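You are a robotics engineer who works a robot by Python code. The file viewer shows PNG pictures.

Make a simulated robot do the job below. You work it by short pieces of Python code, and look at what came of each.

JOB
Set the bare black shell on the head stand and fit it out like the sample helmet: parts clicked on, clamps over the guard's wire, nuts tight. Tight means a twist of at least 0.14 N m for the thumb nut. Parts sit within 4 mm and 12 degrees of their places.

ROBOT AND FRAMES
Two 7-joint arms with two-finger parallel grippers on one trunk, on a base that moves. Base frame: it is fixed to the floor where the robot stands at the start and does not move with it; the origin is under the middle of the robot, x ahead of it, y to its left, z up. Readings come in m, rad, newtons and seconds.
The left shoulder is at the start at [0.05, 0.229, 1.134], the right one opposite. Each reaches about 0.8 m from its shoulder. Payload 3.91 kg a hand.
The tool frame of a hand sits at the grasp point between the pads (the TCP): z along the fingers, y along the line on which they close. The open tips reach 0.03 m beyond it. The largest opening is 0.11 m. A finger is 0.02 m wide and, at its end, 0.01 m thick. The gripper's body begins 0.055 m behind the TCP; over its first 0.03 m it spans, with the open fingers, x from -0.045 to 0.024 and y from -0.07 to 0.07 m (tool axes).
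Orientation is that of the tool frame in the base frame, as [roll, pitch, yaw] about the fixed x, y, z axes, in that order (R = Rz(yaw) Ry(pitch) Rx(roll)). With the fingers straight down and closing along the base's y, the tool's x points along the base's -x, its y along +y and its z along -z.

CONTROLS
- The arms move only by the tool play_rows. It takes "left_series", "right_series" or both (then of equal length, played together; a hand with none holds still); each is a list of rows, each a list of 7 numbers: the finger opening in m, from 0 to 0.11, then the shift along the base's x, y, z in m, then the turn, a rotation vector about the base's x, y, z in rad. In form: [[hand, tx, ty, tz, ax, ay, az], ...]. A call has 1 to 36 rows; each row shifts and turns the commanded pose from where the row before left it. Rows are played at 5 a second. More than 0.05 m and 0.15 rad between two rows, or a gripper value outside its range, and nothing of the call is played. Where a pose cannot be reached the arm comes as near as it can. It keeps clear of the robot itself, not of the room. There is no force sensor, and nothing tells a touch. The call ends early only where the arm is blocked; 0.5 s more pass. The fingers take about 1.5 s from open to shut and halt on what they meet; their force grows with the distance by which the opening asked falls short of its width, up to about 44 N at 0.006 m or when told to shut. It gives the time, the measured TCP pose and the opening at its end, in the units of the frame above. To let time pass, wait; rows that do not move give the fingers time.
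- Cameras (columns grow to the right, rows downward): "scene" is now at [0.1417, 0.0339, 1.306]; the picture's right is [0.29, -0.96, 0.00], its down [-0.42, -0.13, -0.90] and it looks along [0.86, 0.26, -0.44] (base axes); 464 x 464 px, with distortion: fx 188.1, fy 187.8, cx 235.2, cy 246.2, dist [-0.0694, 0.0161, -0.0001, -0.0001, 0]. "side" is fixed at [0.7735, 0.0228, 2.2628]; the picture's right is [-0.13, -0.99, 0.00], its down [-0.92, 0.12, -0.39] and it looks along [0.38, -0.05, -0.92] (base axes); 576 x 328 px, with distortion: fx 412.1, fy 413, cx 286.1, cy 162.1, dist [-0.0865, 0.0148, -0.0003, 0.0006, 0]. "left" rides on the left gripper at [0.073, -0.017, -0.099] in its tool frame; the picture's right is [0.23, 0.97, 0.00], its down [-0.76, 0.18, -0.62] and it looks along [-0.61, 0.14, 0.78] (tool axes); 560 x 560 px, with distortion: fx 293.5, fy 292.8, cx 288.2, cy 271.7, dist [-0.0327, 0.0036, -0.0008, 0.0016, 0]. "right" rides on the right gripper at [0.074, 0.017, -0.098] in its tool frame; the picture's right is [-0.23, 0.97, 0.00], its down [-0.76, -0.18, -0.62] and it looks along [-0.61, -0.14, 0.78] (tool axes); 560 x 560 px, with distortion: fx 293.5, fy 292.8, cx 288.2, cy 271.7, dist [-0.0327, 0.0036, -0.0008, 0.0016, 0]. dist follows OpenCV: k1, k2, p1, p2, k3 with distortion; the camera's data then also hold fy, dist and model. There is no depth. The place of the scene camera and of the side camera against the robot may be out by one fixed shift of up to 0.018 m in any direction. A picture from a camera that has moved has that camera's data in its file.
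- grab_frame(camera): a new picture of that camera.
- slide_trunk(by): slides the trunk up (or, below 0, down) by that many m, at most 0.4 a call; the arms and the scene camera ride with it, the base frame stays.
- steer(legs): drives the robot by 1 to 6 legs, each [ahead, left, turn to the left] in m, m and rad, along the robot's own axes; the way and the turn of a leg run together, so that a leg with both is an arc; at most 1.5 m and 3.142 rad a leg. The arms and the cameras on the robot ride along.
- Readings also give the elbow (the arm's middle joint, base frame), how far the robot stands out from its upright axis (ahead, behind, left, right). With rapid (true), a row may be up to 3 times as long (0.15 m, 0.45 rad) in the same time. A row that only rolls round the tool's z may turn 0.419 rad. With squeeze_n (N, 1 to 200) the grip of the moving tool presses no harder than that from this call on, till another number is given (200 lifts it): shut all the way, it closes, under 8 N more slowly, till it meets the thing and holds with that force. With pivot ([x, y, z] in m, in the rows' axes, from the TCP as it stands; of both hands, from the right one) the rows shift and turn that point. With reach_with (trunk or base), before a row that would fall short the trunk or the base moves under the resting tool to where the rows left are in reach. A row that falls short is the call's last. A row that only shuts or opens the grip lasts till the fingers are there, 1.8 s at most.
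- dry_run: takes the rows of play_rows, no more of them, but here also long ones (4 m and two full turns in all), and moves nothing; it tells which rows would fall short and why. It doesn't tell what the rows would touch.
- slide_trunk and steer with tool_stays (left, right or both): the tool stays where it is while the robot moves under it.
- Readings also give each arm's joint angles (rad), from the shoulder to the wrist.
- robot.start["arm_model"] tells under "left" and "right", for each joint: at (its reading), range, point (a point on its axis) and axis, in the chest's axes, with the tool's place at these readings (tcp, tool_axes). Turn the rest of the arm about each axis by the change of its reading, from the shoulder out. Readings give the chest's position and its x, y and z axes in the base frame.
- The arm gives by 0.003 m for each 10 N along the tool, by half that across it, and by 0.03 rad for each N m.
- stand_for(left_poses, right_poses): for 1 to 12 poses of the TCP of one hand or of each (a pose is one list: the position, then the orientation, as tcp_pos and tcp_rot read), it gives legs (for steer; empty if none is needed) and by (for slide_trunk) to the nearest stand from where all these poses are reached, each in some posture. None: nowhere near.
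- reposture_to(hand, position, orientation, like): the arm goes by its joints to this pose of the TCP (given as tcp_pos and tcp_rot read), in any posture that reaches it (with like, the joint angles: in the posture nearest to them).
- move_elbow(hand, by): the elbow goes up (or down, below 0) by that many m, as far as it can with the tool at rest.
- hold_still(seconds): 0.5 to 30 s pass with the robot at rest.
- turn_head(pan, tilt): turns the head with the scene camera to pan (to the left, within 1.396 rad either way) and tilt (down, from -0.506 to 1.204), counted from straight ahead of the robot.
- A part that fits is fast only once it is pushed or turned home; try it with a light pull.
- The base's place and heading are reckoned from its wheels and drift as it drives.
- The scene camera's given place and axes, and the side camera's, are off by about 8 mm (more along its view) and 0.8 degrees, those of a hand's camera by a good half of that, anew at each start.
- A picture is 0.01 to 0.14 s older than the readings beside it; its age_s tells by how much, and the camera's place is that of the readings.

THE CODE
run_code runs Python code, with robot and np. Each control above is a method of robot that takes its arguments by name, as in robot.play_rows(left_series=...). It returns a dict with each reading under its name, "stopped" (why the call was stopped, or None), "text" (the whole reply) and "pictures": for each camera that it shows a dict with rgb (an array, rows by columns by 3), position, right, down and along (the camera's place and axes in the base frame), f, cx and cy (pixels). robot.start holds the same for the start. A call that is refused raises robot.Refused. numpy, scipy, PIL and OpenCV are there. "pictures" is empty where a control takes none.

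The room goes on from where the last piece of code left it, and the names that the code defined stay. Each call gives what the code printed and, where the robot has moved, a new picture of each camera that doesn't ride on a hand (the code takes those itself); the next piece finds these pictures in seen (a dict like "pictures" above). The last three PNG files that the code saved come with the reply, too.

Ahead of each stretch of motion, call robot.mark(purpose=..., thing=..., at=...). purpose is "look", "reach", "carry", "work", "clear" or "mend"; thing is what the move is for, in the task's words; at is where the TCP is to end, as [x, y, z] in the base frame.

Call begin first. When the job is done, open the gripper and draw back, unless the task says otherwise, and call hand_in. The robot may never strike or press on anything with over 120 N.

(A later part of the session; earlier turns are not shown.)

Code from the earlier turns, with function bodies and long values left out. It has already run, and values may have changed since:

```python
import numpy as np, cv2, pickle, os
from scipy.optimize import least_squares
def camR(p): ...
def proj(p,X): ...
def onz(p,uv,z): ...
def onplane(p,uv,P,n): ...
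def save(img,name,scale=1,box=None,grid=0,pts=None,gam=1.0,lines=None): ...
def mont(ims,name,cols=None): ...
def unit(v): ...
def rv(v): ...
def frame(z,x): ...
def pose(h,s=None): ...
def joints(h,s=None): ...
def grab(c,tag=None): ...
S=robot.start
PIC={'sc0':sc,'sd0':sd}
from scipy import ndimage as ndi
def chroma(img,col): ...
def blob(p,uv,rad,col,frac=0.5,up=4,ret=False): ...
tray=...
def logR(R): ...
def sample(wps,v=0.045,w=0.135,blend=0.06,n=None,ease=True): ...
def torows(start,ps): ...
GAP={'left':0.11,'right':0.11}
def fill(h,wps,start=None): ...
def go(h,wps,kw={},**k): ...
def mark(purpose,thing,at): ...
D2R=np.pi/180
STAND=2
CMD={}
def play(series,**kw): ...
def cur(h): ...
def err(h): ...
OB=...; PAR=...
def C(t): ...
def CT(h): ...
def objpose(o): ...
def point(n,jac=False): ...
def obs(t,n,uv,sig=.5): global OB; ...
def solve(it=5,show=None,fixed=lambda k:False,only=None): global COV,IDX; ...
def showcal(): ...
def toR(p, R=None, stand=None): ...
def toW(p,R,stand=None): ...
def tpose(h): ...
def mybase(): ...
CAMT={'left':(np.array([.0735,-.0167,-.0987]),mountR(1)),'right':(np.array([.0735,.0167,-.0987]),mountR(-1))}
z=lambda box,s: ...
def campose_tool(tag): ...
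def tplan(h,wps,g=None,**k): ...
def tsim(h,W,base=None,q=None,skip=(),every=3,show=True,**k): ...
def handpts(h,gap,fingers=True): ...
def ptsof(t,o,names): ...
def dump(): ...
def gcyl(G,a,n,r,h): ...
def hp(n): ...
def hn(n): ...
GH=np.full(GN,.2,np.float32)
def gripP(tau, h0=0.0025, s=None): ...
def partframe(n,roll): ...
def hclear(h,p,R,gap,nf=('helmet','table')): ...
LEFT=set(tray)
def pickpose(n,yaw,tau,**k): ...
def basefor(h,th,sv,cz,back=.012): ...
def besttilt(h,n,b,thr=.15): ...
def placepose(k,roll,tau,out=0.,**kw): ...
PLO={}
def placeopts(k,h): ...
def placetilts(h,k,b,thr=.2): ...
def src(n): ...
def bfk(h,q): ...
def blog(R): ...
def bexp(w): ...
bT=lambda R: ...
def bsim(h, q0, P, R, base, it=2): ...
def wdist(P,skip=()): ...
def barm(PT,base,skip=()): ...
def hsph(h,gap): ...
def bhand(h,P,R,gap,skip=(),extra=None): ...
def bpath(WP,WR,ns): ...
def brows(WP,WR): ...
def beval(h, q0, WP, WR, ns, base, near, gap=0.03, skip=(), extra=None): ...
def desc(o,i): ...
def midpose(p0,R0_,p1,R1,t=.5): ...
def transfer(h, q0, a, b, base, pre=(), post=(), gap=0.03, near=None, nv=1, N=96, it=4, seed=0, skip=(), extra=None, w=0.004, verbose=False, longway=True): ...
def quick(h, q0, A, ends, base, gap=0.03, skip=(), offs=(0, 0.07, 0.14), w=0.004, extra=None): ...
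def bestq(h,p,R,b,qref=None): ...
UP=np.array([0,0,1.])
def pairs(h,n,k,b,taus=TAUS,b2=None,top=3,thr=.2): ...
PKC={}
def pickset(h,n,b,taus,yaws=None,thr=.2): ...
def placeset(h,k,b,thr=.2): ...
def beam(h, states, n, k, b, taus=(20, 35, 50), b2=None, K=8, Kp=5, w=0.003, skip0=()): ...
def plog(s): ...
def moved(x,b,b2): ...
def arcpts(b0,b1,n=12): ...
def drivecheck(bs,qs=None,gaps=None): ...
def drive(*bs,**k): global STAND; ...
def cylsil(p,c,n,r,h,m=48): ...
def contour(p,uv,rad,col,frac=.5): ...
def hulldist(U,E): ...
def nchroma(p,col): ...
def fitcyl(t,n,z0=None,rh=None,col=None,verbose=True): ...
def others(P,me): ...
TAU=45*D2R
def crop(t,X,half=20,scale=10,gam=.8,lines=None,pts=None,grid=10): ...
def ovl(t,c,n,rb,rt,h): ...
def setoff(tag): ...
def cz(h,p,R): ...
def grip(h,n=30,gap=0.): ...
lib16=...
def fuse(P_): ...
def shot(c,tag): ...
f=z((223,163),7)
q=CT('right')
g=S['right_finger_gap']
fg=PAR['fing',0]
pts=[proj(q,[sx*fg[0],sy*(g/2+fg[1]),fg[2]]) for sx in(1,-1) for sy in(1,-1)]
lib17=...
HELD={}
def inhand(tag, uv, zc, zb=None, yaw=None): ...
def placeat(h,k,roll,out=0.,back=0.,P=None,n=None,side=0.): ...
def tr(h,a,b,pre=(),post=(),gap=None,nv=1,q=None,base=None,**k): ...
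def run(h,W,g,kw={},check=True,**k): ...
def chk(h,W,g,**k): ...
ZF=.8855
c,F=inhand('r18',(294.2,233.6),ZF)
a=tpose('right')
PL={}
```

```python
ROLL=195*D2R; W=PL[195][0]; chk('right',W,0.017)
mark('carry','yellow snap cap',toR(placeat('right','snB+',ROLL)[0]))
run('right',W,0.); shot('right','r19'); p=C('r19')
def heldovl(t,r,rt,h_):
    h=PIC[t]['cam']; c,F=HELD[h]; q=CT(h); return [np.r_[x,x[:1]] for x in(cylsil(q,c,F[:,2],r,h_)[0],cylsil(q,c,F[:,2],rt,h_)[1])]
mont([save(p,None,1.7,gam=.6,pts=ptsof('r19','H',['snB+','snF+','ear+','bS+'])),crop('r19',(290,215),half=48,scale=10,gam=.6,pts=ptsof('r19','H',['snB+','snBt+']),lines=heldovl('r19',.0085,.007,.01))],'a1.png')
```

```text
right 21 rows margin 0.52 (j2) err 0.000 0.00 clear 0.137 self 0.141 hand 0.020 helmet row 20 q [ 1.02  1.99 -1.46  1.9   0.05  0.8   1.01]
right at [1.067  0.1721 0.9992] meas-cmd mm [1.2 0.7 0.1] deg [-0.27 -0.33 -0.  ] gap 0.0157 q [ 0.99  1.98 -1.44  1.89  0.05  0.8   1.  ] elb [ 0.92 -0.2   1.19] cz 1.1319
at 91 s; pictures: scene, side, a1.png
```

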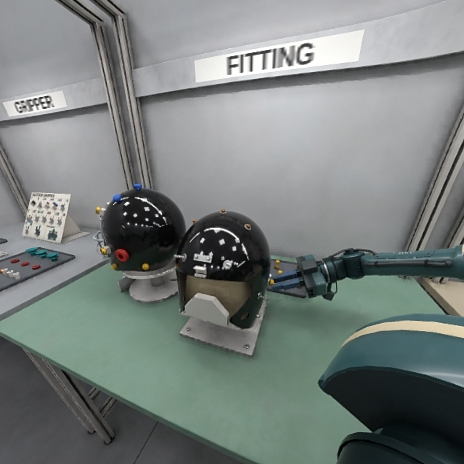

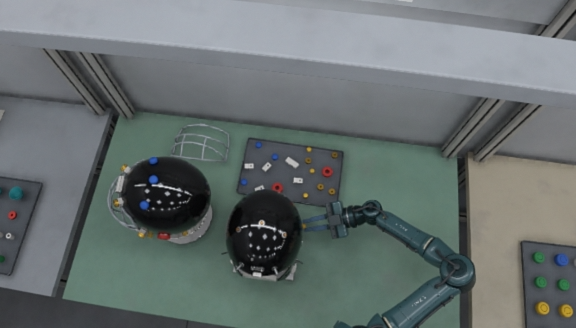

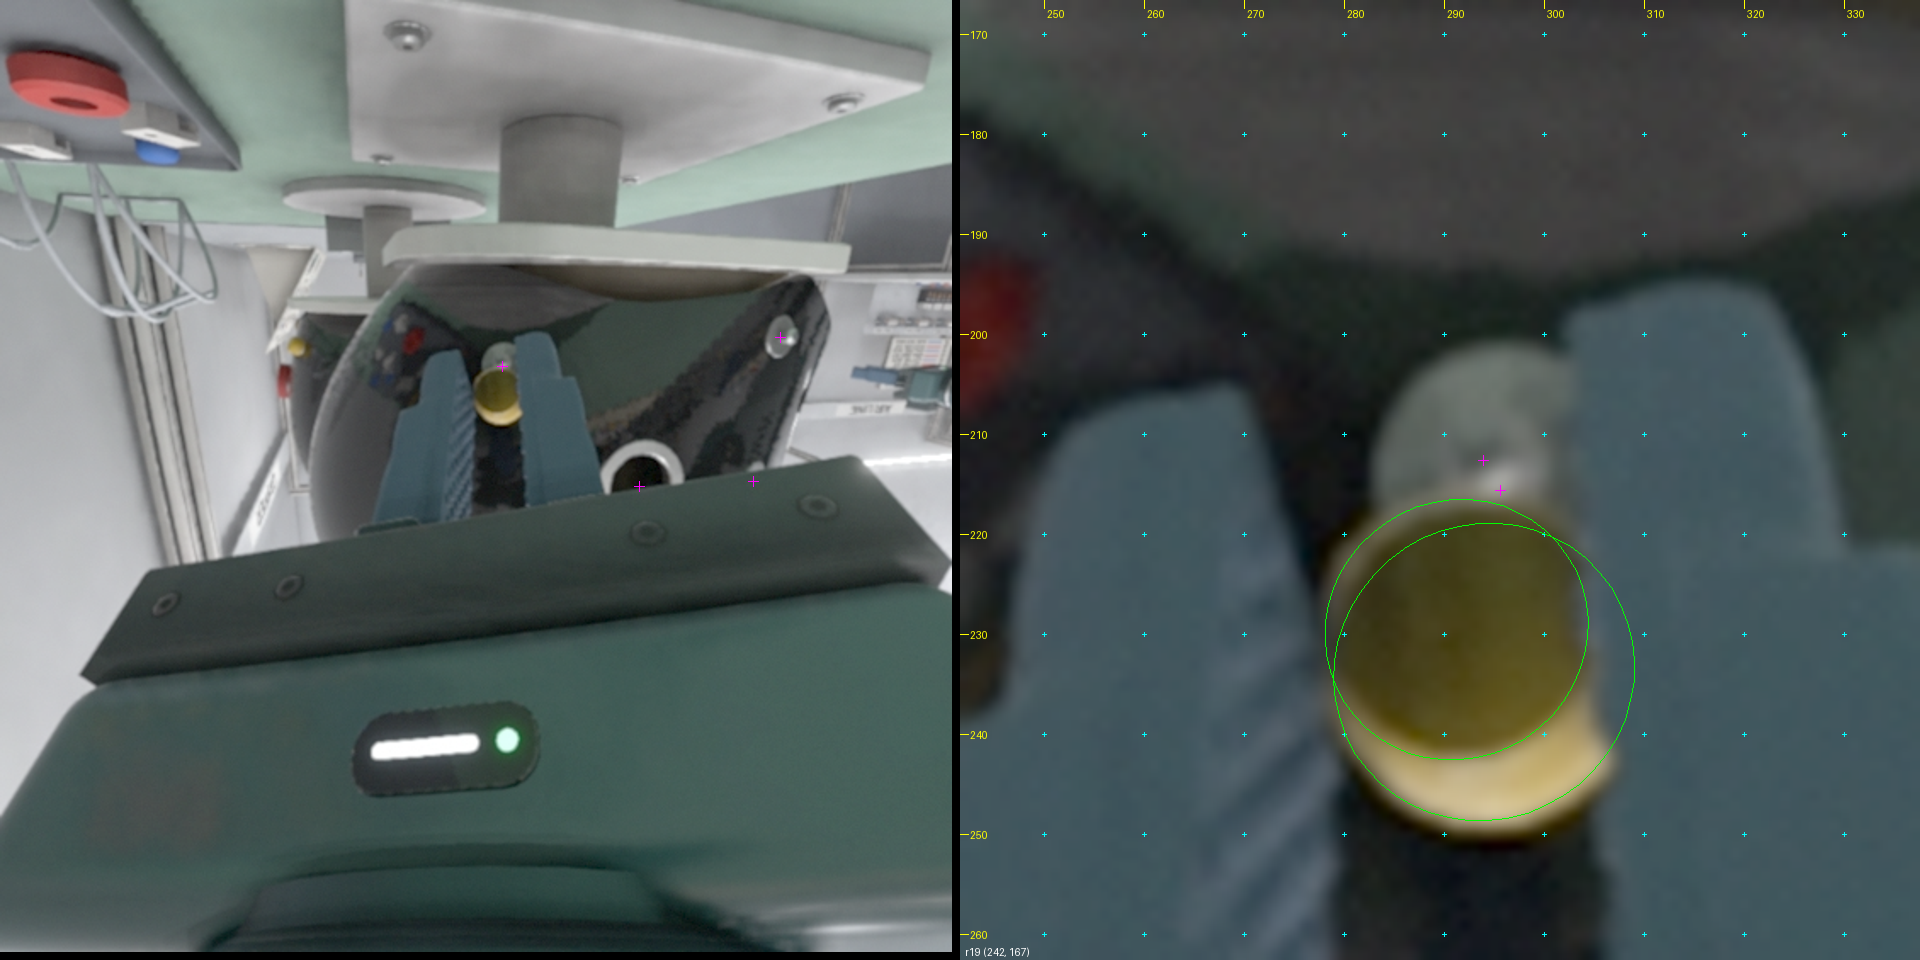

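```python
lib18=r'''
def circ(X,n,r,m=72):
    F=frame(n,[1,0,0] if abs(n[0])<.9 else[0,1,0]); t=np.linspace(0,2*np.pi,m,endpoint=False); return X+np.c_[np.cos(t),np.sin(t),0*t]@F.T*r
def fitcirc(t,X,n,r,arc=None,sign=-1,w=4,thr=6,free=True,chan=None,uv0=None,cam=None,verbose=True):
    # arc: (from,to) picture angles in degrees, 0 right, 90 up. returns the picture of the centre
    p=cam or C(t); c0=proj(p,X); U=proj(p,circ(X,n,r))-c0; g=p['rgb'].astype(float).mean(2) if chan is None else chroma(p['rgb'],chan); x=np.array([0,0,1.])
    if chan is None: g=255*(g/255)**.6
    if uv0 is not None: x[:2]=np.array(uv0)-c0
    Tn=np.roll(U,-1,0)-np.roll(U,1,0); N=np.c_[Tn[:,1],-Tn[:,0]]; N/=np.linalg.norm(N,axis=1)[:,None]
    if N[0]@U[0]<0: N=-N
    an=np.degrees(np.arctan2(-U[:,1],U[:,0])); ok=np.ones(len(U),bool) if arc is None else np.any([((an-a)%360)<=((b-a)%360) for a,b in np.atleast_2d(arc)],0)
    for ww in(w,2):
        s=np.arange(-ww-1,ww+1.01,.2); E=[];K_=[]
        for k in np.where(ok)[0]:
            q=c0+x[:2]+U[k]*x[2]+np.outer(s,N[k]); v=ndi.map_coordinates(g,[q[:,1],q[:,0]],order=1,mode='nearest'); dv=sign*ndi.gaussian_filter1d(v,3,order=1,mode='nearest')*5; j=dv[5:-5].argmax()+5
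            if dv[j]>thr and 5<j<len(s)-6: E.append(q[j]);K_.append(k)
        if len(E)<6: print('fitcirc: few edges'); return None,None
        E=np.array(E); fn=lambda y:np.r_[((c0+y[:2]+U[K_]*y[2]-E)*N[K_]).sum(1),(y[2]-1)*(3 if free else 500)]
        o=least_squares(fn,x,loss='cauchy',f_scale=.4); x=o.x
    if verbose: print(t,'shift',x[:2].round(1),'r %.1f'%(r*x[2]*1e3),'n',len(E),'med %.2f'%np.median(np.abs(o.fun[:-1])))
    return c0+x[:2],np.r_[U,U[:1]]*x[2]+c0+x[:2]
'''
open('lib18.py','w').write(lib18); exec(lib18)
ims=[]
u1,L1=fitcirc('r19',hp('snB+'),hn('snB+'),.008,arc=(60,190)); ims.append(crop('r19',hp('snB+'),30,8,.6,[L1]))
u2,L2=fitcirc('r19',hp('snF+'),hn('snF+'),.008,arc=(45,315)); ims.append(crop('r19',hp('snF+'),30,8,.6,[L2],pts=ptsof('r19','H',['snF+','snFt+'])))
u3,L3=fitcirc('r19',hp('ear+'),hn('ear+'),.0155,arc=(10,185)); ims.append(crop('r19',hp('ear+'),30,8,.6,[L3]))
for n in('screwBR','screwFR','screwFL'): ims.append(crop('r19',point(n),20,12,.8,pts=[proj(C('r19'),point(n))]))
mont(ims,'a1.png',3)
```

```text
r19 shift [-0.2 -2.2] r 8.0 n 26 med 0.09
r19 shift [-0.7 -0.7] r 8.7 n 61 med 0.65
r19 shift [1.1 0.3] r 17.9 n 33 med 0.07
at 91 s; pictures: a1.png
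```

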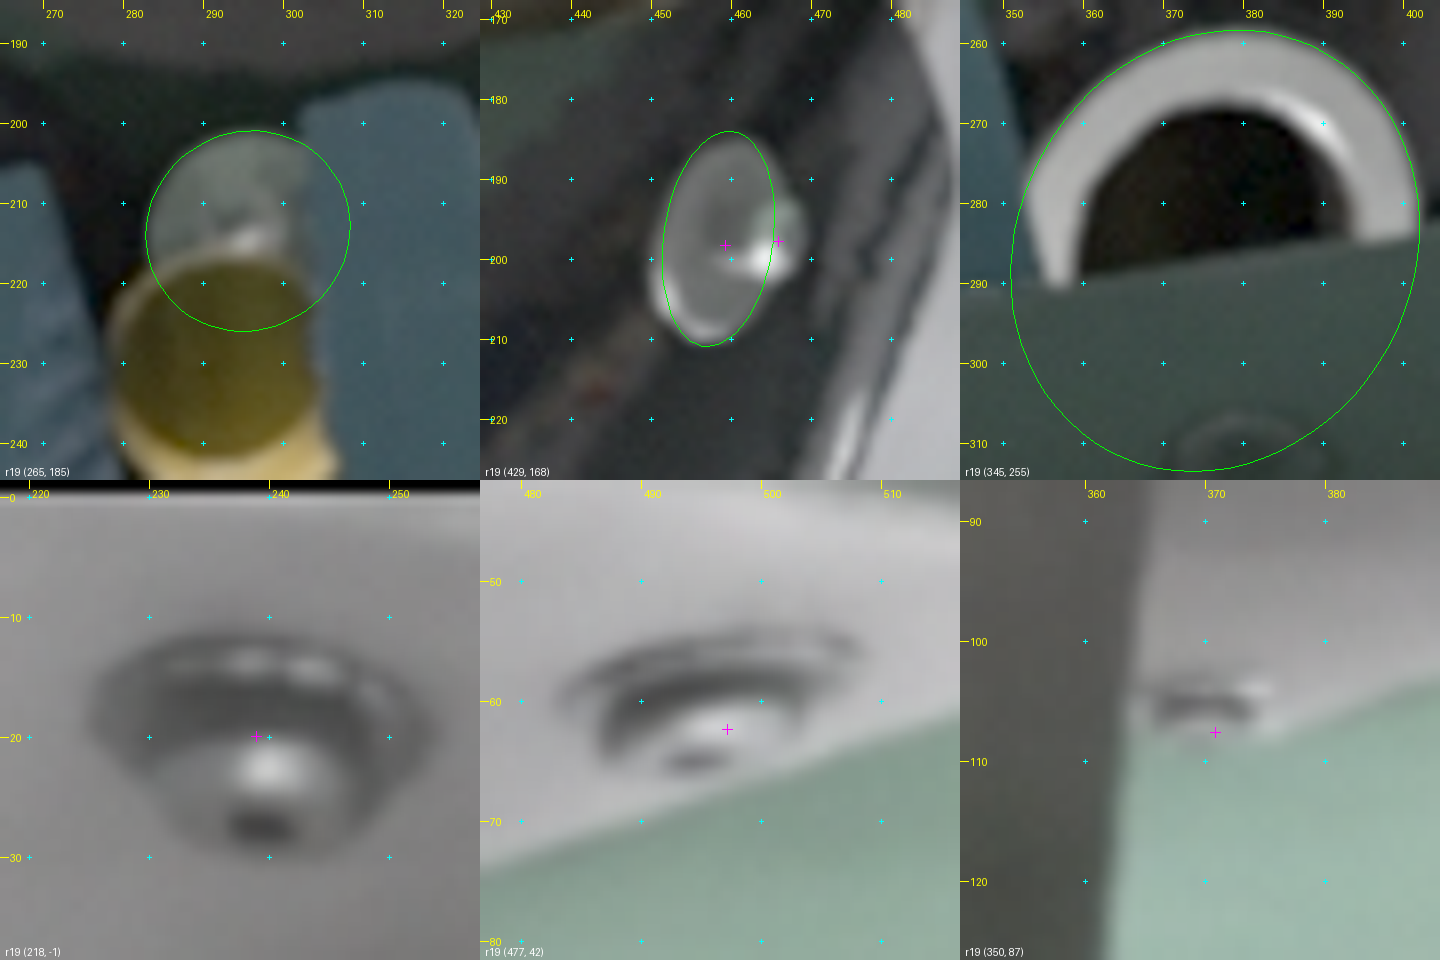

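```python
obs('r19','H:snB+',u1,.4); obs('r19','H:snF+',u2,.6); obs('r19','H:ear+',u3,.8); obs('r19','H:snFt+',(465.5,197),1.); obs('r19','screwBR',(239.3,20.5),1.5); obs('r19','screwFR',(495.5,60.5),1.5)
solve(3,show=('r19',)); setoff('r19'); k='snB+'; n=hn(k)
PT_=onplane(C('r19'),u1,hp(k),n); print((PT_-hp(k))*1e3)
def along(h,k,outs,g=0.,v=.01,P=None,kw={},**kk):
    W=[cz(h,*placeat(h,k,ROLL,o,P=PT_ if P is None else P))+(g,) for o in outs]; go(h,tplan(h,W),v=v,kw=kw,**kk); p,R=toW(*pose(h)); c,F=HELD[h]
    d=(p+R@c-PT_)@partframe(hn(k),ROLL); print('part by reading, mm (ahead,side,out)',(d*1e3).round(1),'tilt %.1f'%np.degrees(np.arccos(min(1,(R@F[:,2])@hn(k)))))
mark('work','yellow snap cap',toR(placeat('right',k,ROLL)[0]))
along('right',k,[.010,-.003],blend=.004); shot('right','r20')
mont([save(PIC['r20'],None,1.7,gam=.6,pts=ptsof('r20','H',['snB+','snF+','ear+','bS+'])),crop('r20',(290,225),half=48,scale=10,gam=.6,pts=ptsof('r20','H',['snB+']),lines=heldovl('r20',.0085,.007,.01))],'a1.png')
```

```text
r19 6 rms 0.64 worst H:ear+ [-1.  -0.7] | nuis [0.  0.3 0. ] [0.   0.01 0.02]
offset cmd-true mm [-1.2 -0.5 -0. ] deg [ 0.29  0.39 -0.06]
[ 0.0667  0.0851 -0.1063]
right at [1.0604 0.194  0.9904] meas-cmd mm [ 1.5 -1.3 -1.6] deg [-0.65 -0.36  0.33] gap 0.0157 q [ 0.98  1.93 -1.43  1.91  0.05  0.74  1.  ] elb [ 0.94 -0.2   1.18] cz 1.1312
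part by reading, mm (ahead,side,out) [ 0.8 -0.9 -0.7] tilt 0.4
at 92 s; pictures: scene, side, a1.png
```

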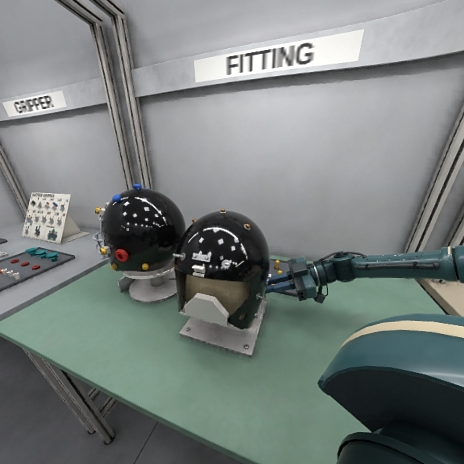

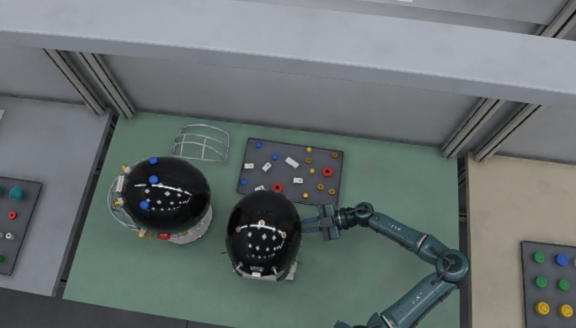

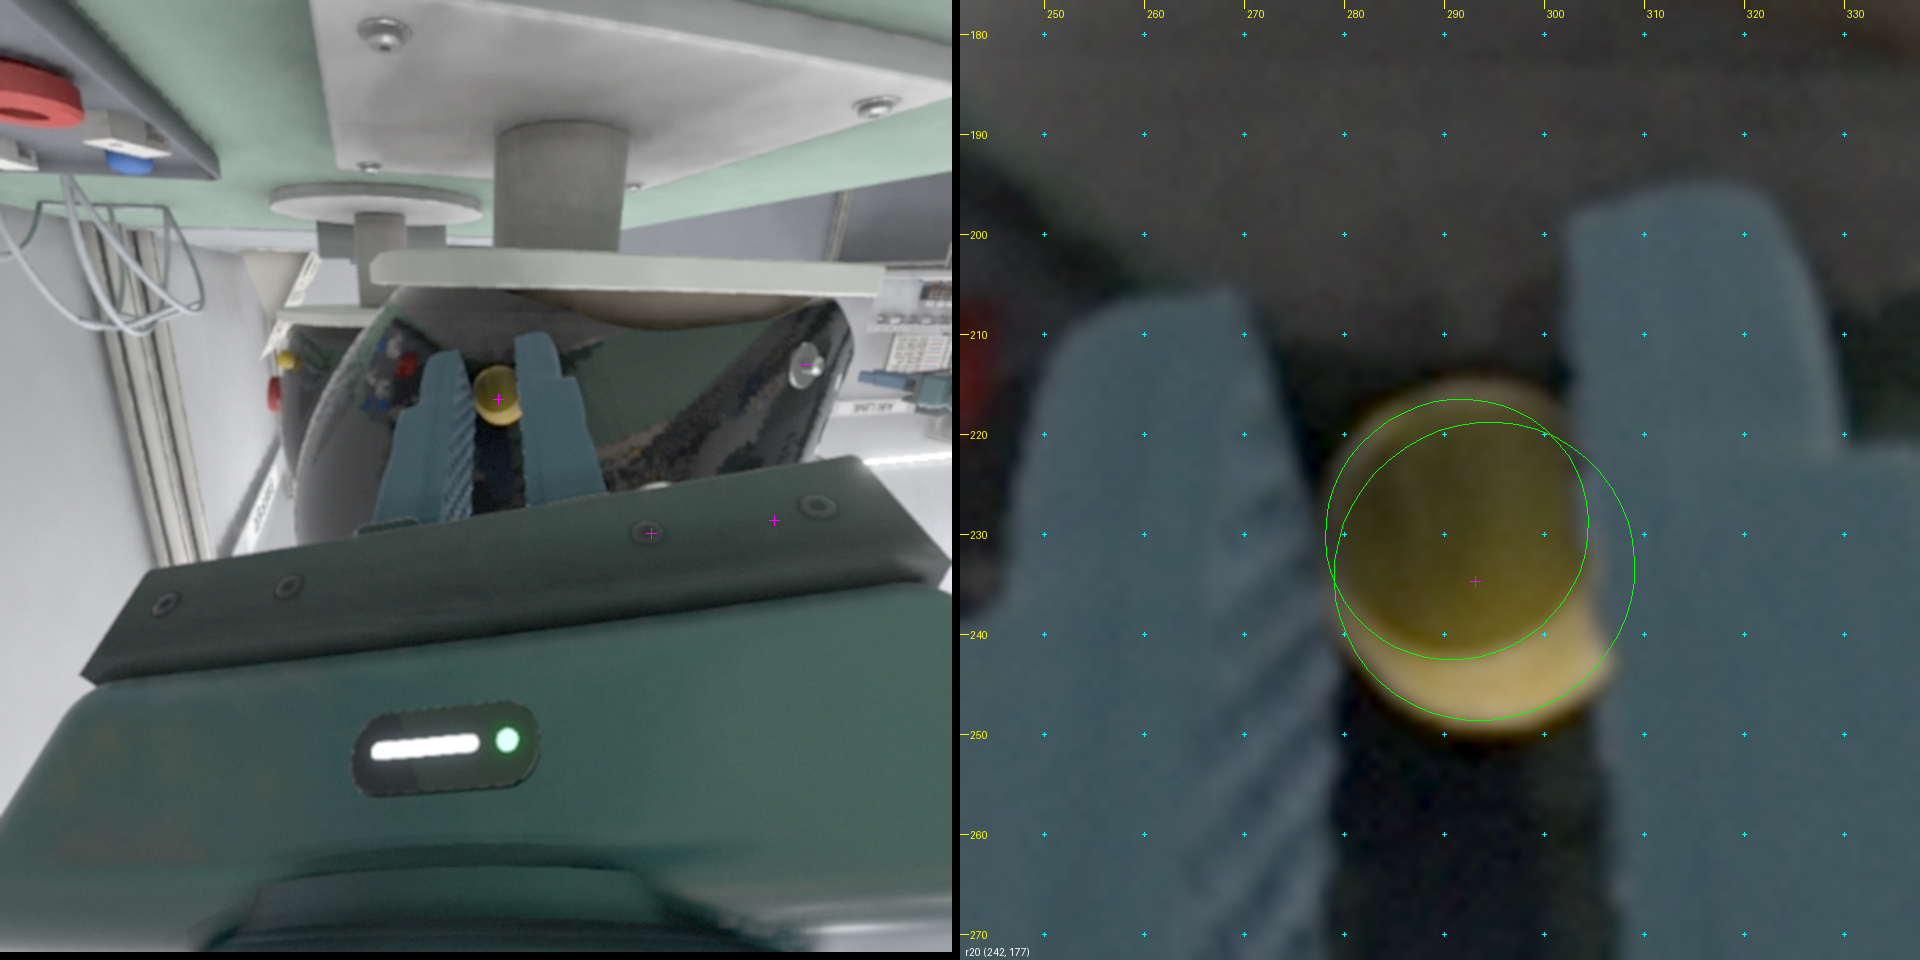

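```python
lib19=r'''
def pshift(t0,t1,uv,half=6,guess=(0,0),rng=4,ret=False):
    g=lambda t:cv2.GaussianBlur(cv2.cvtColor(PIC[t]['rgb'],cv2.COLOR_RGB2GRAY).astype(np.float32),(0,0),.6); A,Bq=g(t0),g(t1); u=6
    a=cv2.resize(cv2.getRectSubPix(A,(2*half+1,)*2,tuple(map(float,uv))),None,fx=u,fy=u,interpolation=cv2.INTER_CUBIC)
    b=cv2.resize(cv2.getRectSubPix(Bq,(2*(half+rng)+1,)*2,(float(uv[0]+guess[0]),float(uv[1]+guess[1]))),None,fx=u,fy=u,interpolation=cv2.INTER_CUBIC)
    m=cv2.matchTemplate(b,a,cv2.TM_CCOEFF_NORMED); _,mx,_,l=cv2.minMaxLoc(m); x,y=l; d=np.array(l,float)
    if 0<x<m.shape[1]-1 and 0<y<m.shape[0]-1: d+=[(m[y,x-1]-m[y,x+1])/(2*(m[y,x-1]-2*mx+m[y,x+1])-1e-12),(m[y-1,x]-m[y+1,x])/(2*(m[y-1,x]-2*mx+m[y+1,x])-1e-12)]
    d=d/u-rng+np.array(guess); return (d,mx) if ret else d
def hmove(t0,t1=None,names=('v0','vS+','vS-','bT+','bT-','hook')):
    if t1 is None: t1='_s'; shot('side','_s')
    p=C(t0); s=''
    for n in names:
        X=hp(n); uv=proj(p,X); d,m=pshift(t0,t1,uv,4,ret=True); D=(onz(p,uv+d,X[2])-X)[:2]*1e3; s+=' %s(%.1f,%.1f)%s'%(n,*D,'' if m>.9 else'?')
    print('shell moved mm:',s)
'''
open('lib19.py','w').write(lib19); exec(lib19)
hmove('sd14'); hmove('sd13','sd14')
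u2,L2=fitcirc('r20',hp('snF+'),hn('snF+'),.0085,arc=(45,315))
```

```text
shell moved mm:  v0(-0.3,0.6) vS+(-0.9,0.4) vS-(-0.1,0.9) bT+(-0.1,2.1) bT-(0.0,2.1) hook(-0.4,2.3)
shell moved mm:  v0(0.3,0.0) vS+(0.2,0.2) vS-(0.4,-0.2) bT+(-0.3,-0.4) bT-(-0.4,0.3) hook(0.3,0.3)
r20 shift [-1.3  0.7] r 8.4 n 61 med 0.57
at 92 s; pictures: none, as the robot has not moved
```

```python
along('right',k,[-.008],v=.005); shot('right','r21'); hmove('sd14')
u2,L2=fitcirc('r21',hp('snF+'),hn('snF+'),.0085,arc=(45,315))
print('snF px',u2, 'cap shift in picture',pshift('r20','r21',(292,240),8))
mont([save(PIC['r21'],None,1.7,gam=.6,pts=ptsof('r21','H',['snB+','snF+','ear+','bS+'])),crop('r21',(290,225),half=48,scale=10,gam=.6,pts=ptsof('r21','H',['snB+']),lines=heldovl('r21',.0085,.007,.01))],'a1.png')
```

```text
right at [1.061  0.195  0.9905] meas-cmd mm [ 3.9 -4.5 -3.6] deg [-0.9  -0.37 -0.22] gap 0.0157 q [ 0.97  1.93 -1.42  1.92  0.04  0.72  1.02] elb [ 0.94 -0.2   1.19] cz 1.1312
part by reading, mm (ahead,side,out) [ 1.4  0.4 -1.2] tilt 0.7
shell moved mm:  v0(-0.5,0.8) vS+(-0.9,0.8) vS-(-0.5,1.5) bT+(-0.2,0.9) bT-(-0.6,0.9) hook(-0.8,0.8)
r21 shift [-1.8 -1. ] r 8.5 n 55 med 0.42
snF px [476.2514 214.2434] cap shift in picture [-0.2137 -0.1613]
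at 93 s; pictures: scene, side, a1.png
```

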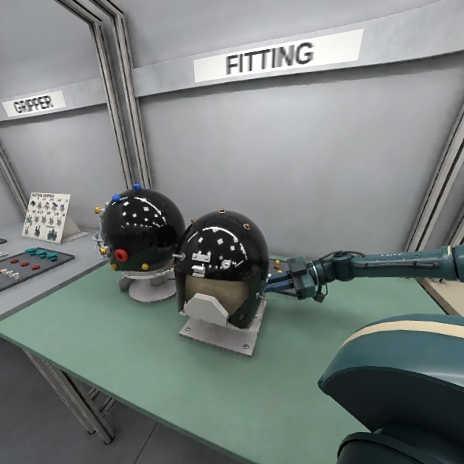

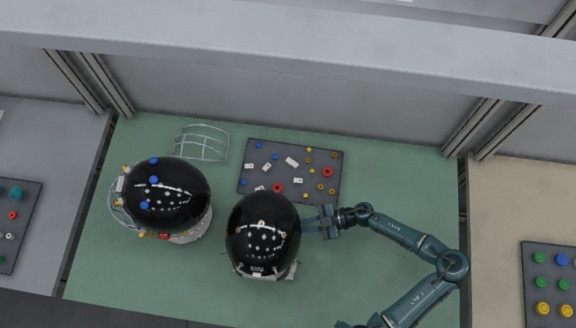

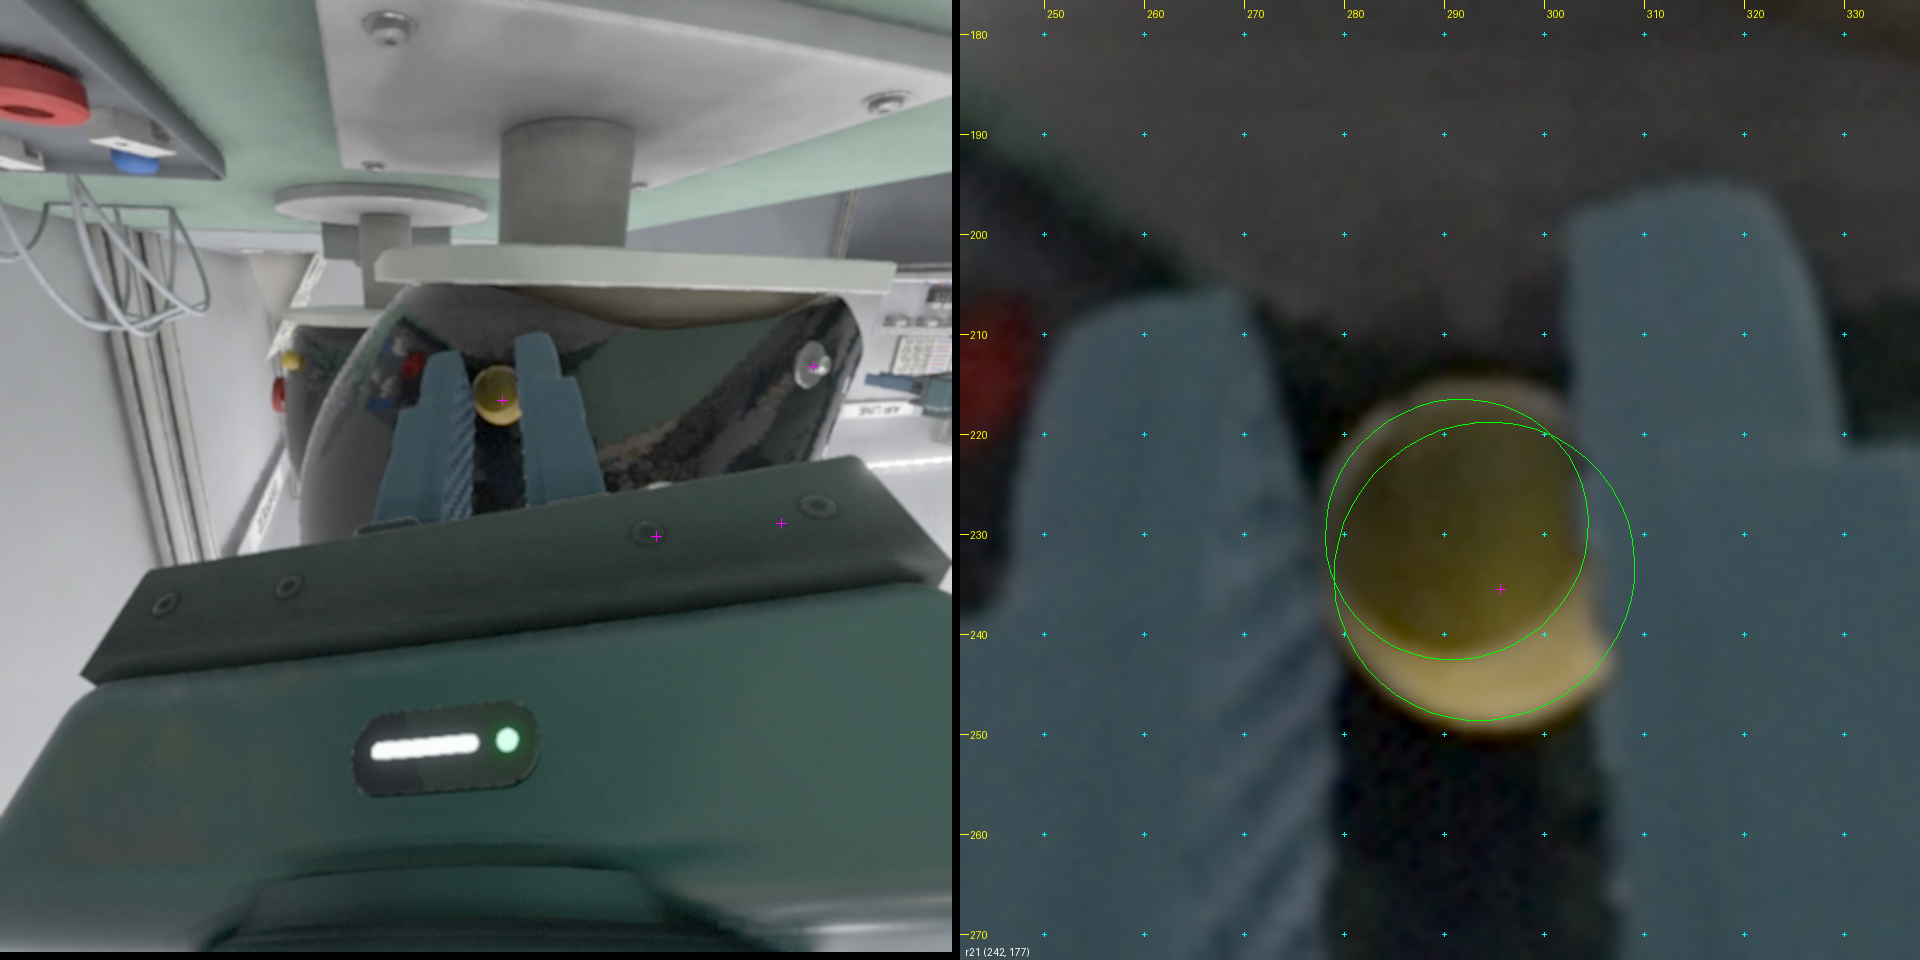

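```python
along('right',k,[.004],v=.006); shot('right','r22'); hmove('sd14')
for t in('r20','r21','r22'):
    u2,L2=fitcirc(t,hp('snF+'),hn('snF+'),.0085,arc=(45,315)); print(t,'snF px',u2)
print('cap shift in picture',pshift('r20','r22',(292,240),8))
mont([save(PIC['r22'],None,1.7,gam=.6,pts=ptsof('r22','H',['snB+','snF+','ear+','bS+'])),crop('r22',(290,225),half=48,scale=10,gam=.6,pts=ptsof('r22','H',['snB+']),lines=heldovl('r22',.0085,.007,.01))],'a1.png')
```

```text
right at [1.0604 0.1913 0.9895] meas-cmd mm [-1.   1.8  0.4] deg [-0.24 -0.26 -0.13] gap 0.0157 q [ 1.05  1.92 -1.5   1.91  0.04  0.74  1.01] elb [ 0.93 -0.2   1.18] cz 1.1368
part by reading, mm (ahead,side,out) [ 0.1 -1.5  1.9] tilt 0.2
shell moved mm:  v0(-0.1,0.1) vS+(-0.4,0.2) vS-(-0.0,0.2) bT+(0.3,1.3) bT-(0.8,0.7) hook(-0.1,1.1)
r20 shift [-1.3  0.7] r 8.4 n 61 med 0.57
r20 snF px [472.0801 214.8145]
r21 shift [-1.8 -1. ] r 8.5 n 55 med 0.42
r21 snF px [476.2514 214.2434]
r22 shift [ 1.4 -0.5] r 8.6 n 58 med 0.51
r22 snF px [474.0316 213.3582]
cap shift in picture [ 0.1104 -0.3915]
at 94 s; pictures: scene, side, a1.png
```

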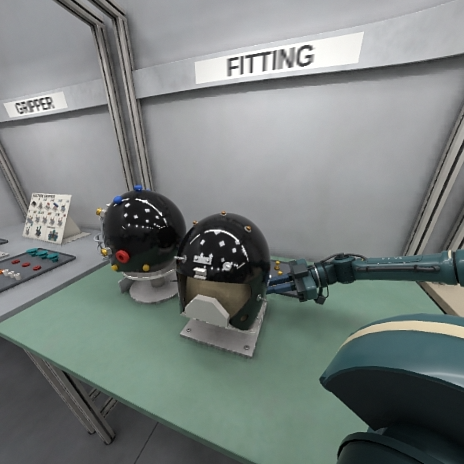

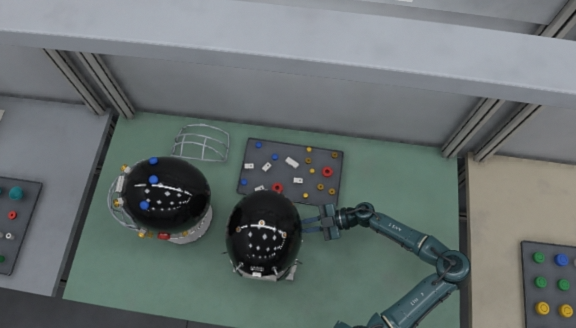

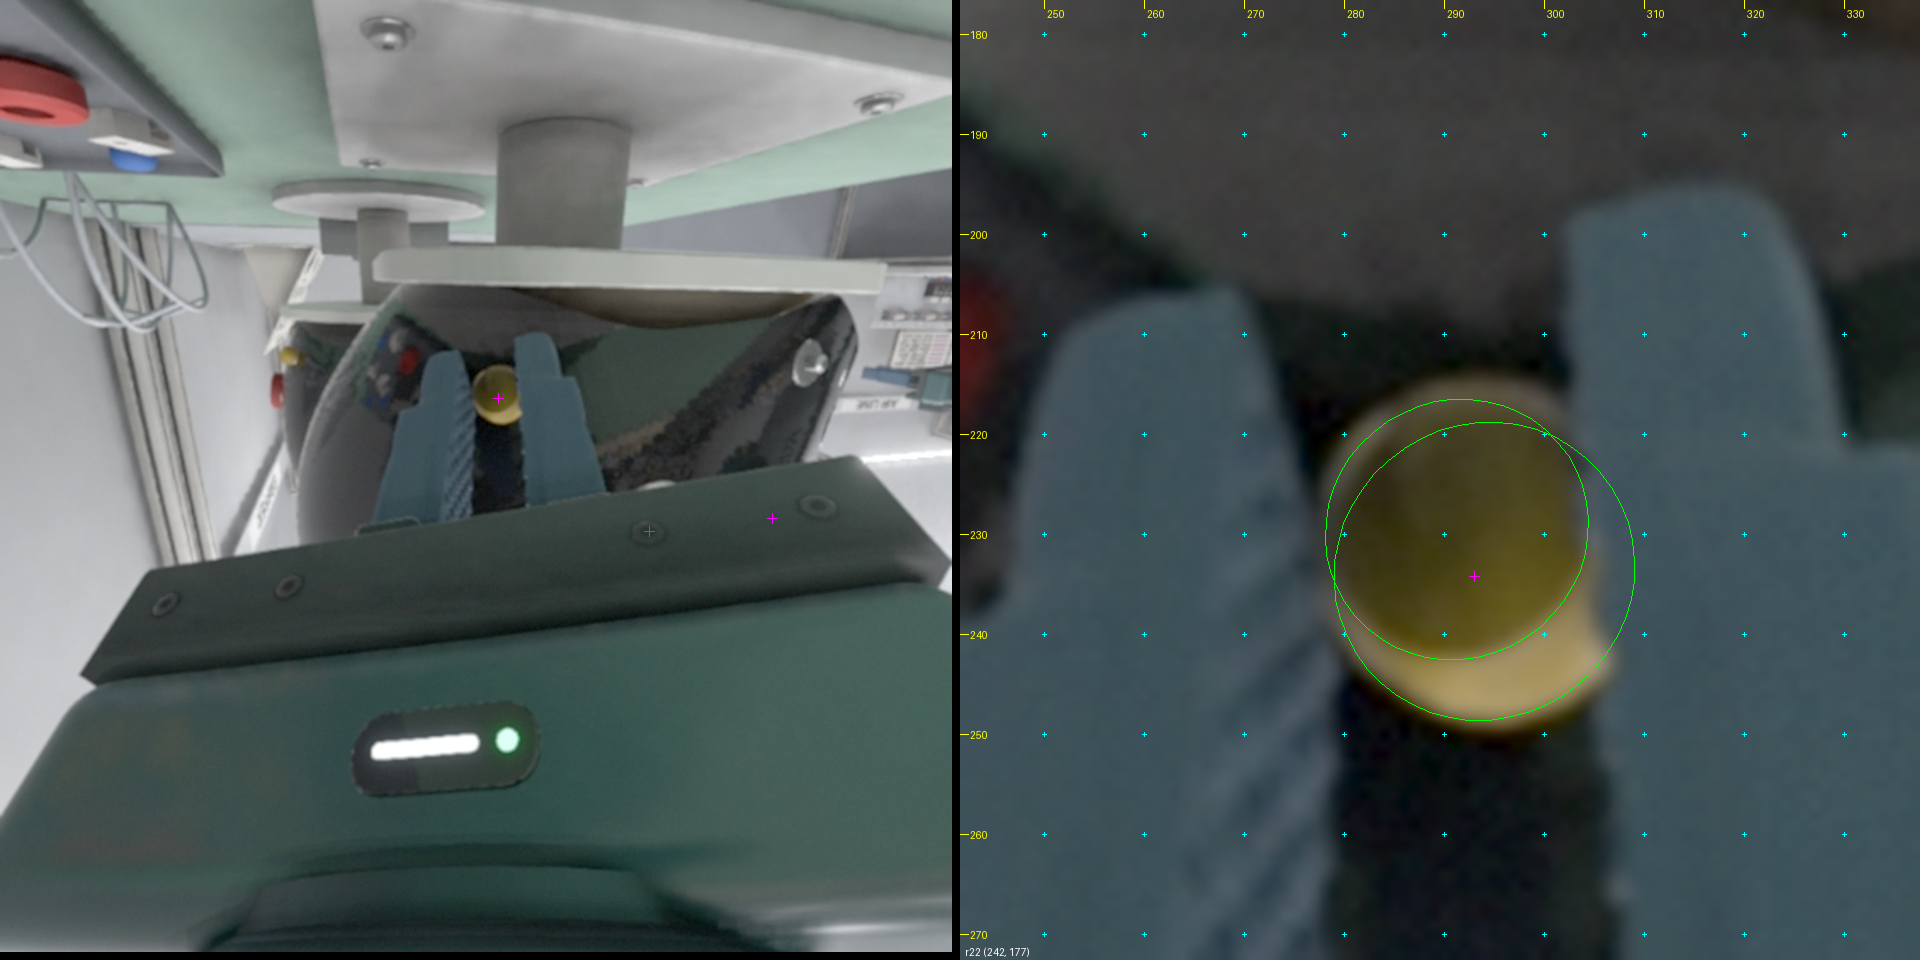

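```python
DONE=['snB+']; gcyl(GH,hp('snB+'),hn('snB+'),.0085,.011); PLO.clear(); PKC.clear(); dump()
TAUS=(0,20,35,45,55,63,-20,-35,-50)
a=placeat('right','snB+',ROLL,.001,P=PT_); bR=mybase()
s0=[dict(q=joints('right'),A=[a,(a[0]+hn('snB+')*.035,a[1])],f=0,log=[])]
s2=beam('right',s0,'Y1','snF+',bR,taus=(20,35,45,55),Kp=14,K=12)
s3=beam('right',s2,'R1','ear+',bR,taus=(20,35,45,55))
for s in s3[:4]: plog(s)
```

```text
f -0.31
   Y1 snF+ 55 30 120 
       m 1.94 arm 3.94 self 8.98 body 3.19 fing 1.21 err 1.50 rows 20 q [ 0.77  1.38 -0.98  1.26 -2.28  0.5   0.79] 
       m 1.02 arm 4.18 self 8.50 body 3.21 fing 2.16 err 1.47 rows 27 q [ 0.92  2.   -1.46  2.17 -0.01  0.8   2.28]
   R1 ear+ 55 90 165 
       m 1.02 arm 3.75 self 8.50 body 2.42 fing 1.71 err 1.47 rows 32 q [ 1.08  1.42 -1.37  1.33 -0.64  0.64 -1.22] 
       m 1.15 arm 4.23 self 8.08 body 1.93 fing 2.11 err 1.49 rows 26 q [ 0.92  2.12 -1.04  2.16 -0.6   0.83  2.4 ]
f -0.32
   Y1 snF+ 55 30 120 
       m 1.94 arm 3.94 self 8.98 body 3.19 fing 1.21 err 1.50 rows 20 q [ 0.77  1.38 -0.98  1.26 -2.28  0.5   0.79] 
       m 1.02 arm 4.18 self 8.50 body 3.21 fing 2.16 err 1.47 rows 27 q [ 0.92  2.   -1.46  2.17 -0.01  0.8   2.28]
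   R1 ear+ 45 90 135 
       m 1.02 arm 3.56 self 8.50 body 1.97 fing 1.60 err 1.48 rows 31 q [ 1.04  1.37 -1.2   1.32 -1.05  0.8  -0.88] 
       m 1.27 arm 3.56 self 8.68 body 1.85 fing 1.89 err 1.49 rows 29 q [ 1.08  1.97 -1.34  1.92 -0.19  1.09  2.29]
f -0.92
   Y1 snF+ 45 0 120 
       m 1.14 arm 2.83 self 8.49 body 3.19 fing 1.13 err 1.50 rows 18 q [ 0.95  1.14 -0.9   1.12 -2.52  1.12  1.11] 
       m 0.70 arm 2.62 self 8.34 body 1.88 fing 0.71 err 1.40 rows 24 q [ 0.83  2.06 -1.51  2.25  0.32  0.7   1.91]
   R1 ear+ 45 75 165 
       m 0.78 arm 2.30 self 8.34 body 0.89 fing 1.61 err 1.49 rows 31 q [ 0.86  1.42 -1.04  1.51 -1.42  0.64 -0.33] 
       m 0.92 arm 2.30 self 7.79 body 0.89 fing 2.01 err 1.49 rows 25 q [ 0.84  2.2  -1.14  2.19 -0.22  0.67  1.98]
f -1.34
   Y1 snF+ 35 15 105 
       m 2.07 arm 4.19 self 8.60 body 3.19 fing 1.17 err 1.50 rows 17 q [ 1.07  1.17 -0.99  0.99 -2.14  1.05  0.64] 
       m 0.68 arm 2.32 self 8.64 body 2.59 fing 0.61 err 1.47 rows 27 q [ 0.72  1.98 -1.61  2.24  0.72  0.87  1.63]
   R1 ear+ 35 90 165 
       m 0.48 arm 2.10 self 8.68 body 1.14 fing 0.51 err 1.48 rows 33 q [ 1.02  1.29 -1.05  1.29 -1.34  1.02 -0.68] 
       m 0.89 arm 2.89 self 7.75 body 1.65 fing 2.76 err 1.49 rows 26 q [ 0.87  2.22 -1.3   2.22  0.1   0.62  1.6 ]
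at 94 s; pictures: none, as the robot has not moved
```

```python
lib20=r'''
def leave(h,W,g0,g1,thing,nxt,at,nsplit=1,**k):
    # open to g0, then follow W (bench poses, W[0] the present one); marks clear, then reach
    T=tplan(h,[(p,R,g0 if i<nsplit else g1) for i,(p,R) in enumerate(W[1:])]); s=cur(h); s=(s[0],s[1],g0); ps=sample(fill(h,T,s),**k); rows=torows(s,ps)
    mark('clear',thing,toR(W[nsplit][0])); play({h:[[g0,0,0,0,0,0,0]]},squeeze_n=200)
    mark('reach',nxt,toR(at)); play({h:rows}); err(h)
def showpick(t,n,half=60,scale=8,lines=None):
    p=C(t); mont([save(p,None,1.7,gam=.8,pts=[proj(p,PAR['p',m]) for m in LEFT]),crop(t,PAR['p',n],half,scale,lines=lines,pts=[proj(p,PAR['p',n])])],'a1.png')
'''
open('lib20.py','w').write(lib20); exec(lib20)
TAU=52*D2R; YAW=30*D2R; pk=pickpose('Y1',YAW,TAU,h0=.0018); H=handpts('right',.025)
print(min(hclear('right',*pk,.025).values()),(others(pk[0]+H[:,:3]@pk[1].T,'Y1')-H[:,3]).min())
a=tpose('right'); W,qe,s=tr('right',a,(pk[0]+UP*.025,pk[1]),pre=[(a[0]+hn('snB+')*.02-a[1][:,2]*.015,a[1])],gap=.025); chk('right',W,.025)
if s>.7:
    leave('right',W,.025,.025,'yellow snap cap','yellow snap cap',pk[0]); shot('right','r23'); shot('side','sd15'); hmove('sd14','sd15')
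    showpick('r23','Y1',lines=ovl('r23',np.r_[PAR['p','Y1'][:2],ZF],UP,.0085,.007,.01))
```

```text
0.028299999999999974 0.003608231872246348
1.00 m 1.97 arm 4.84 self 8.91 body 3.56 fing 1.47 err 1.50 rows 18 q [ 0.86  1.39 -0.98  1.26 -2.14  0.61  0.63]
right 20 rows margin 0.61 (j2) err 0.000 0.00 clear 0.121 self 0.145 hand 0.009 helmet row 0 q [ 0.89  1.39 -1.01  1.26 -2.14  0.61  0.64]
right at [1.357  0.1957 0.939 ] meas-cmd mm [0.1 1.4 0.4] deg [ 0.03 -0.47 -0.  ] gap 0.0247 q [ 0.82  1.38 -0.92  1.25 -2.15  0.62  0.62] elb [ 1.01 -0.08  1.09] cz 1.135
shell moved mm:  v0(0.1,0.1) vS+(-0.4,0.0) vS-(-0.1,0.2) bT+(0.5,1.5) bT-(0.5,1.2) hook(-0.2,0.9)
at 99 s; pictures: scene, side, a1.png
```

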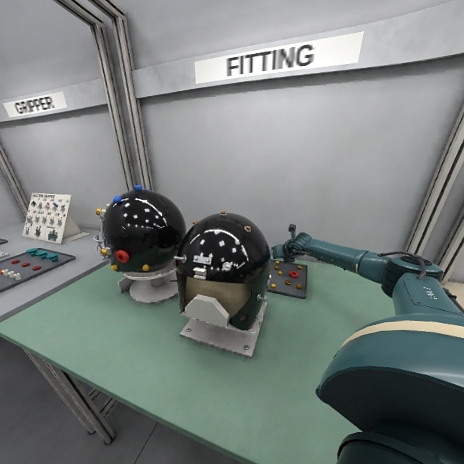

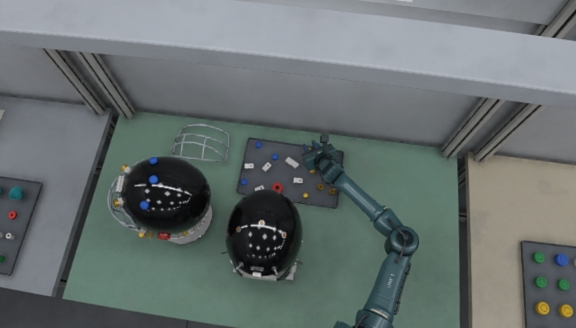

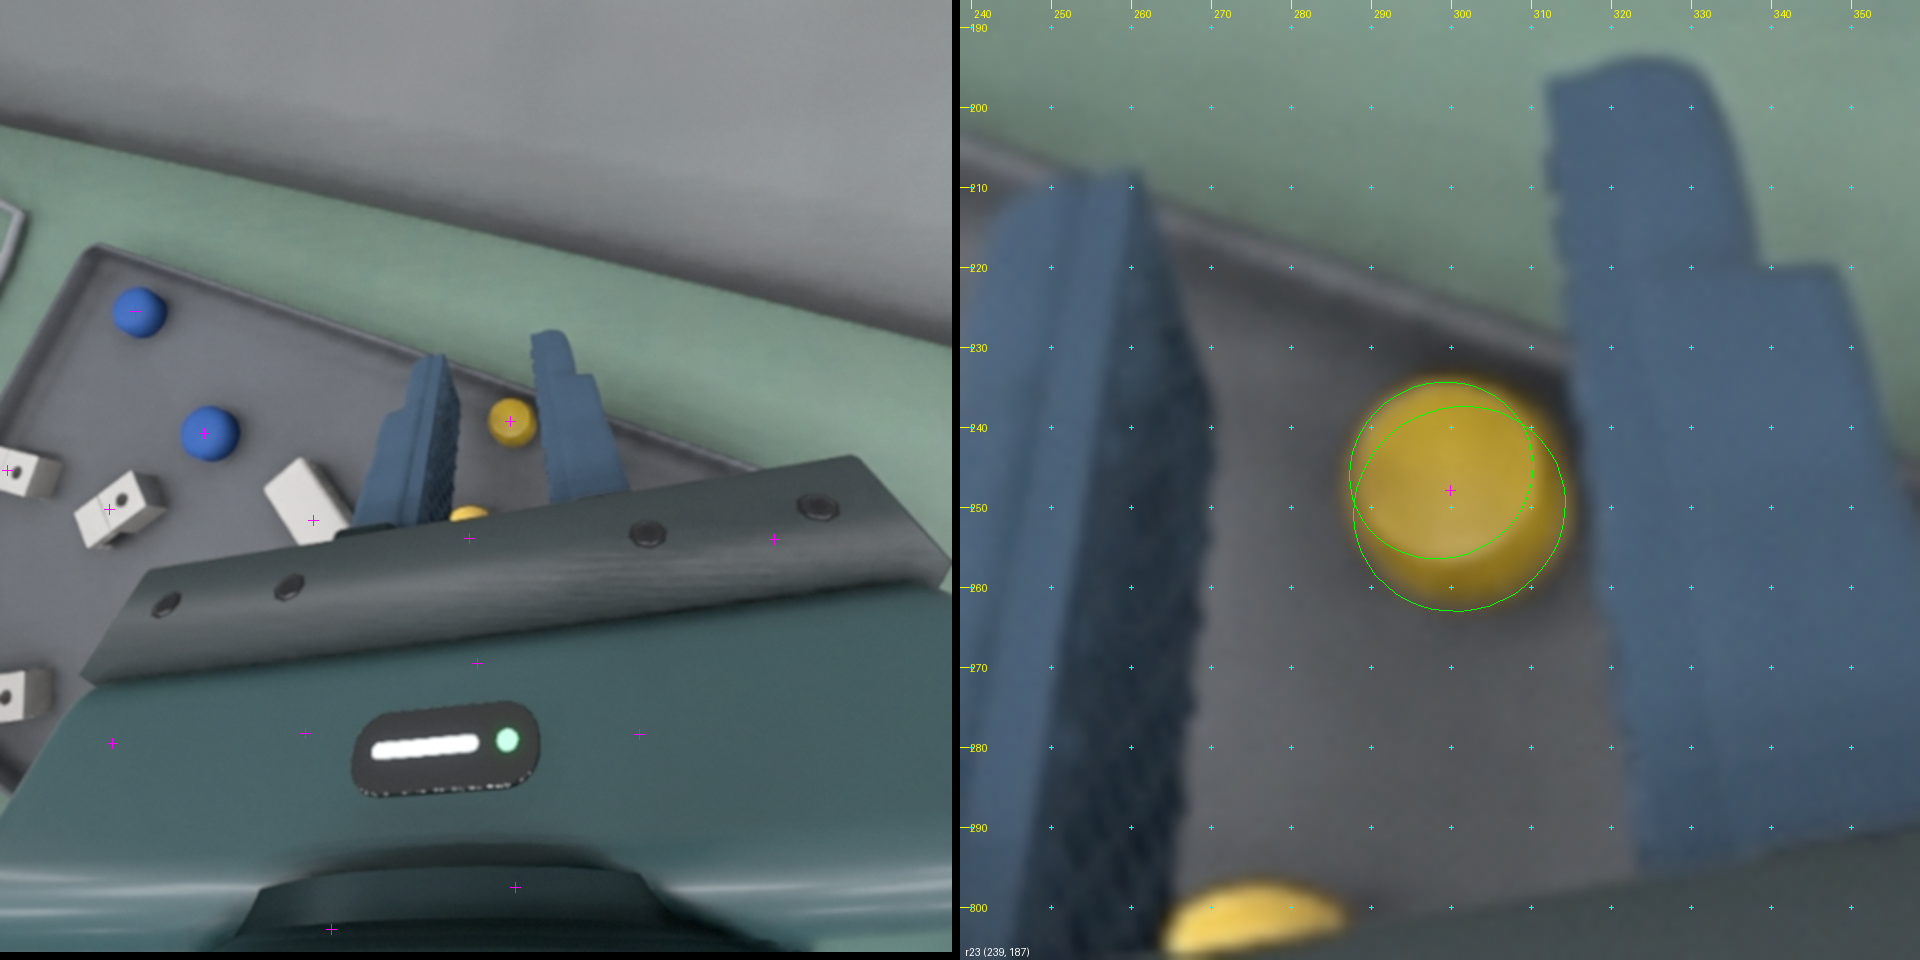

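```python
lib21=r'''
def cen(t,n,X=None):
    p=C(t); X=PAR['p',n] if X is None else X; d=np.linalg.norm(X-p['position']); col=tray[n][1]
    return blob(p if col=='white' else nchroma(p,col),proj(p,X),tray[n][2]*p['f']/d,col,.45)
def tobs(t,names,sig=.6):
    for n in names:
        c=cen(t,n); print(n,(c-proj(C(t),PAR['p',n])).round(1),end=' '); obs(t,n,c,sig)
    solve(2,show=(t,))
def dopick(h,n,tag,gap,N=30,**k):
    setoff(tag); pk=pickpose(n,YAW,TAU,**k); t=cz(h,*pk); go(h,tplan(h,[(t[0],t[1],gap)]),v=.02); grip(h,N); print('gap',S[h+'_finger_gap']); LEFT.discard(n); PKC.clear()
'''
open('lib21.py','w').write(lib21); exec(lib21)
tobs('r23',['Y1','B1','B2'])
dopick('right','Y1','r23',.025,h0=.0018); shot('right','r24')
tobs('r24',['B1','B2'])
showpick('r24','Y1',48,10,lines=ovl('r24',np.r_[PAR['p','Y1'][:2],ZF],UP,.0085,.007,.01))
```

```text
Y1 [ 1.1 -0.1] B1 [2.1 0.2] B2 [ 2.7 -0.1] r23 3 rms 0.18 worst B2 [-0.3 -0.1] | nuis [-0.5  0.  -0.5] [ 0.   -0.05  0.01]
offset cmd-true mm [ 0.2 -0.9 -0.4] deg [-0.08  0.47 -0.05]
right at [1.3575 0.1932 0.9216] meas-cmd mm [ 0.2 -0.3  8.3] deg [ 0.37 -1.31  0.19] gap 0.0248 q [ 0.79  1.36 -0.93  1.22 -2.17  0.56  0.64] elb [ 1.01 -0.08  1.09] cz 1.136
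gap 0.0
B1 [-1.5  1.6] B2 [-1.3  1.7] r24 2 rms 0.13 worst B1 [ 0.1 -0.1] | nuis [ 0.4 -0.6  0.1] [0.03 0.03 0.03]
at 101 s; pictures: scene, side, a1.png
```

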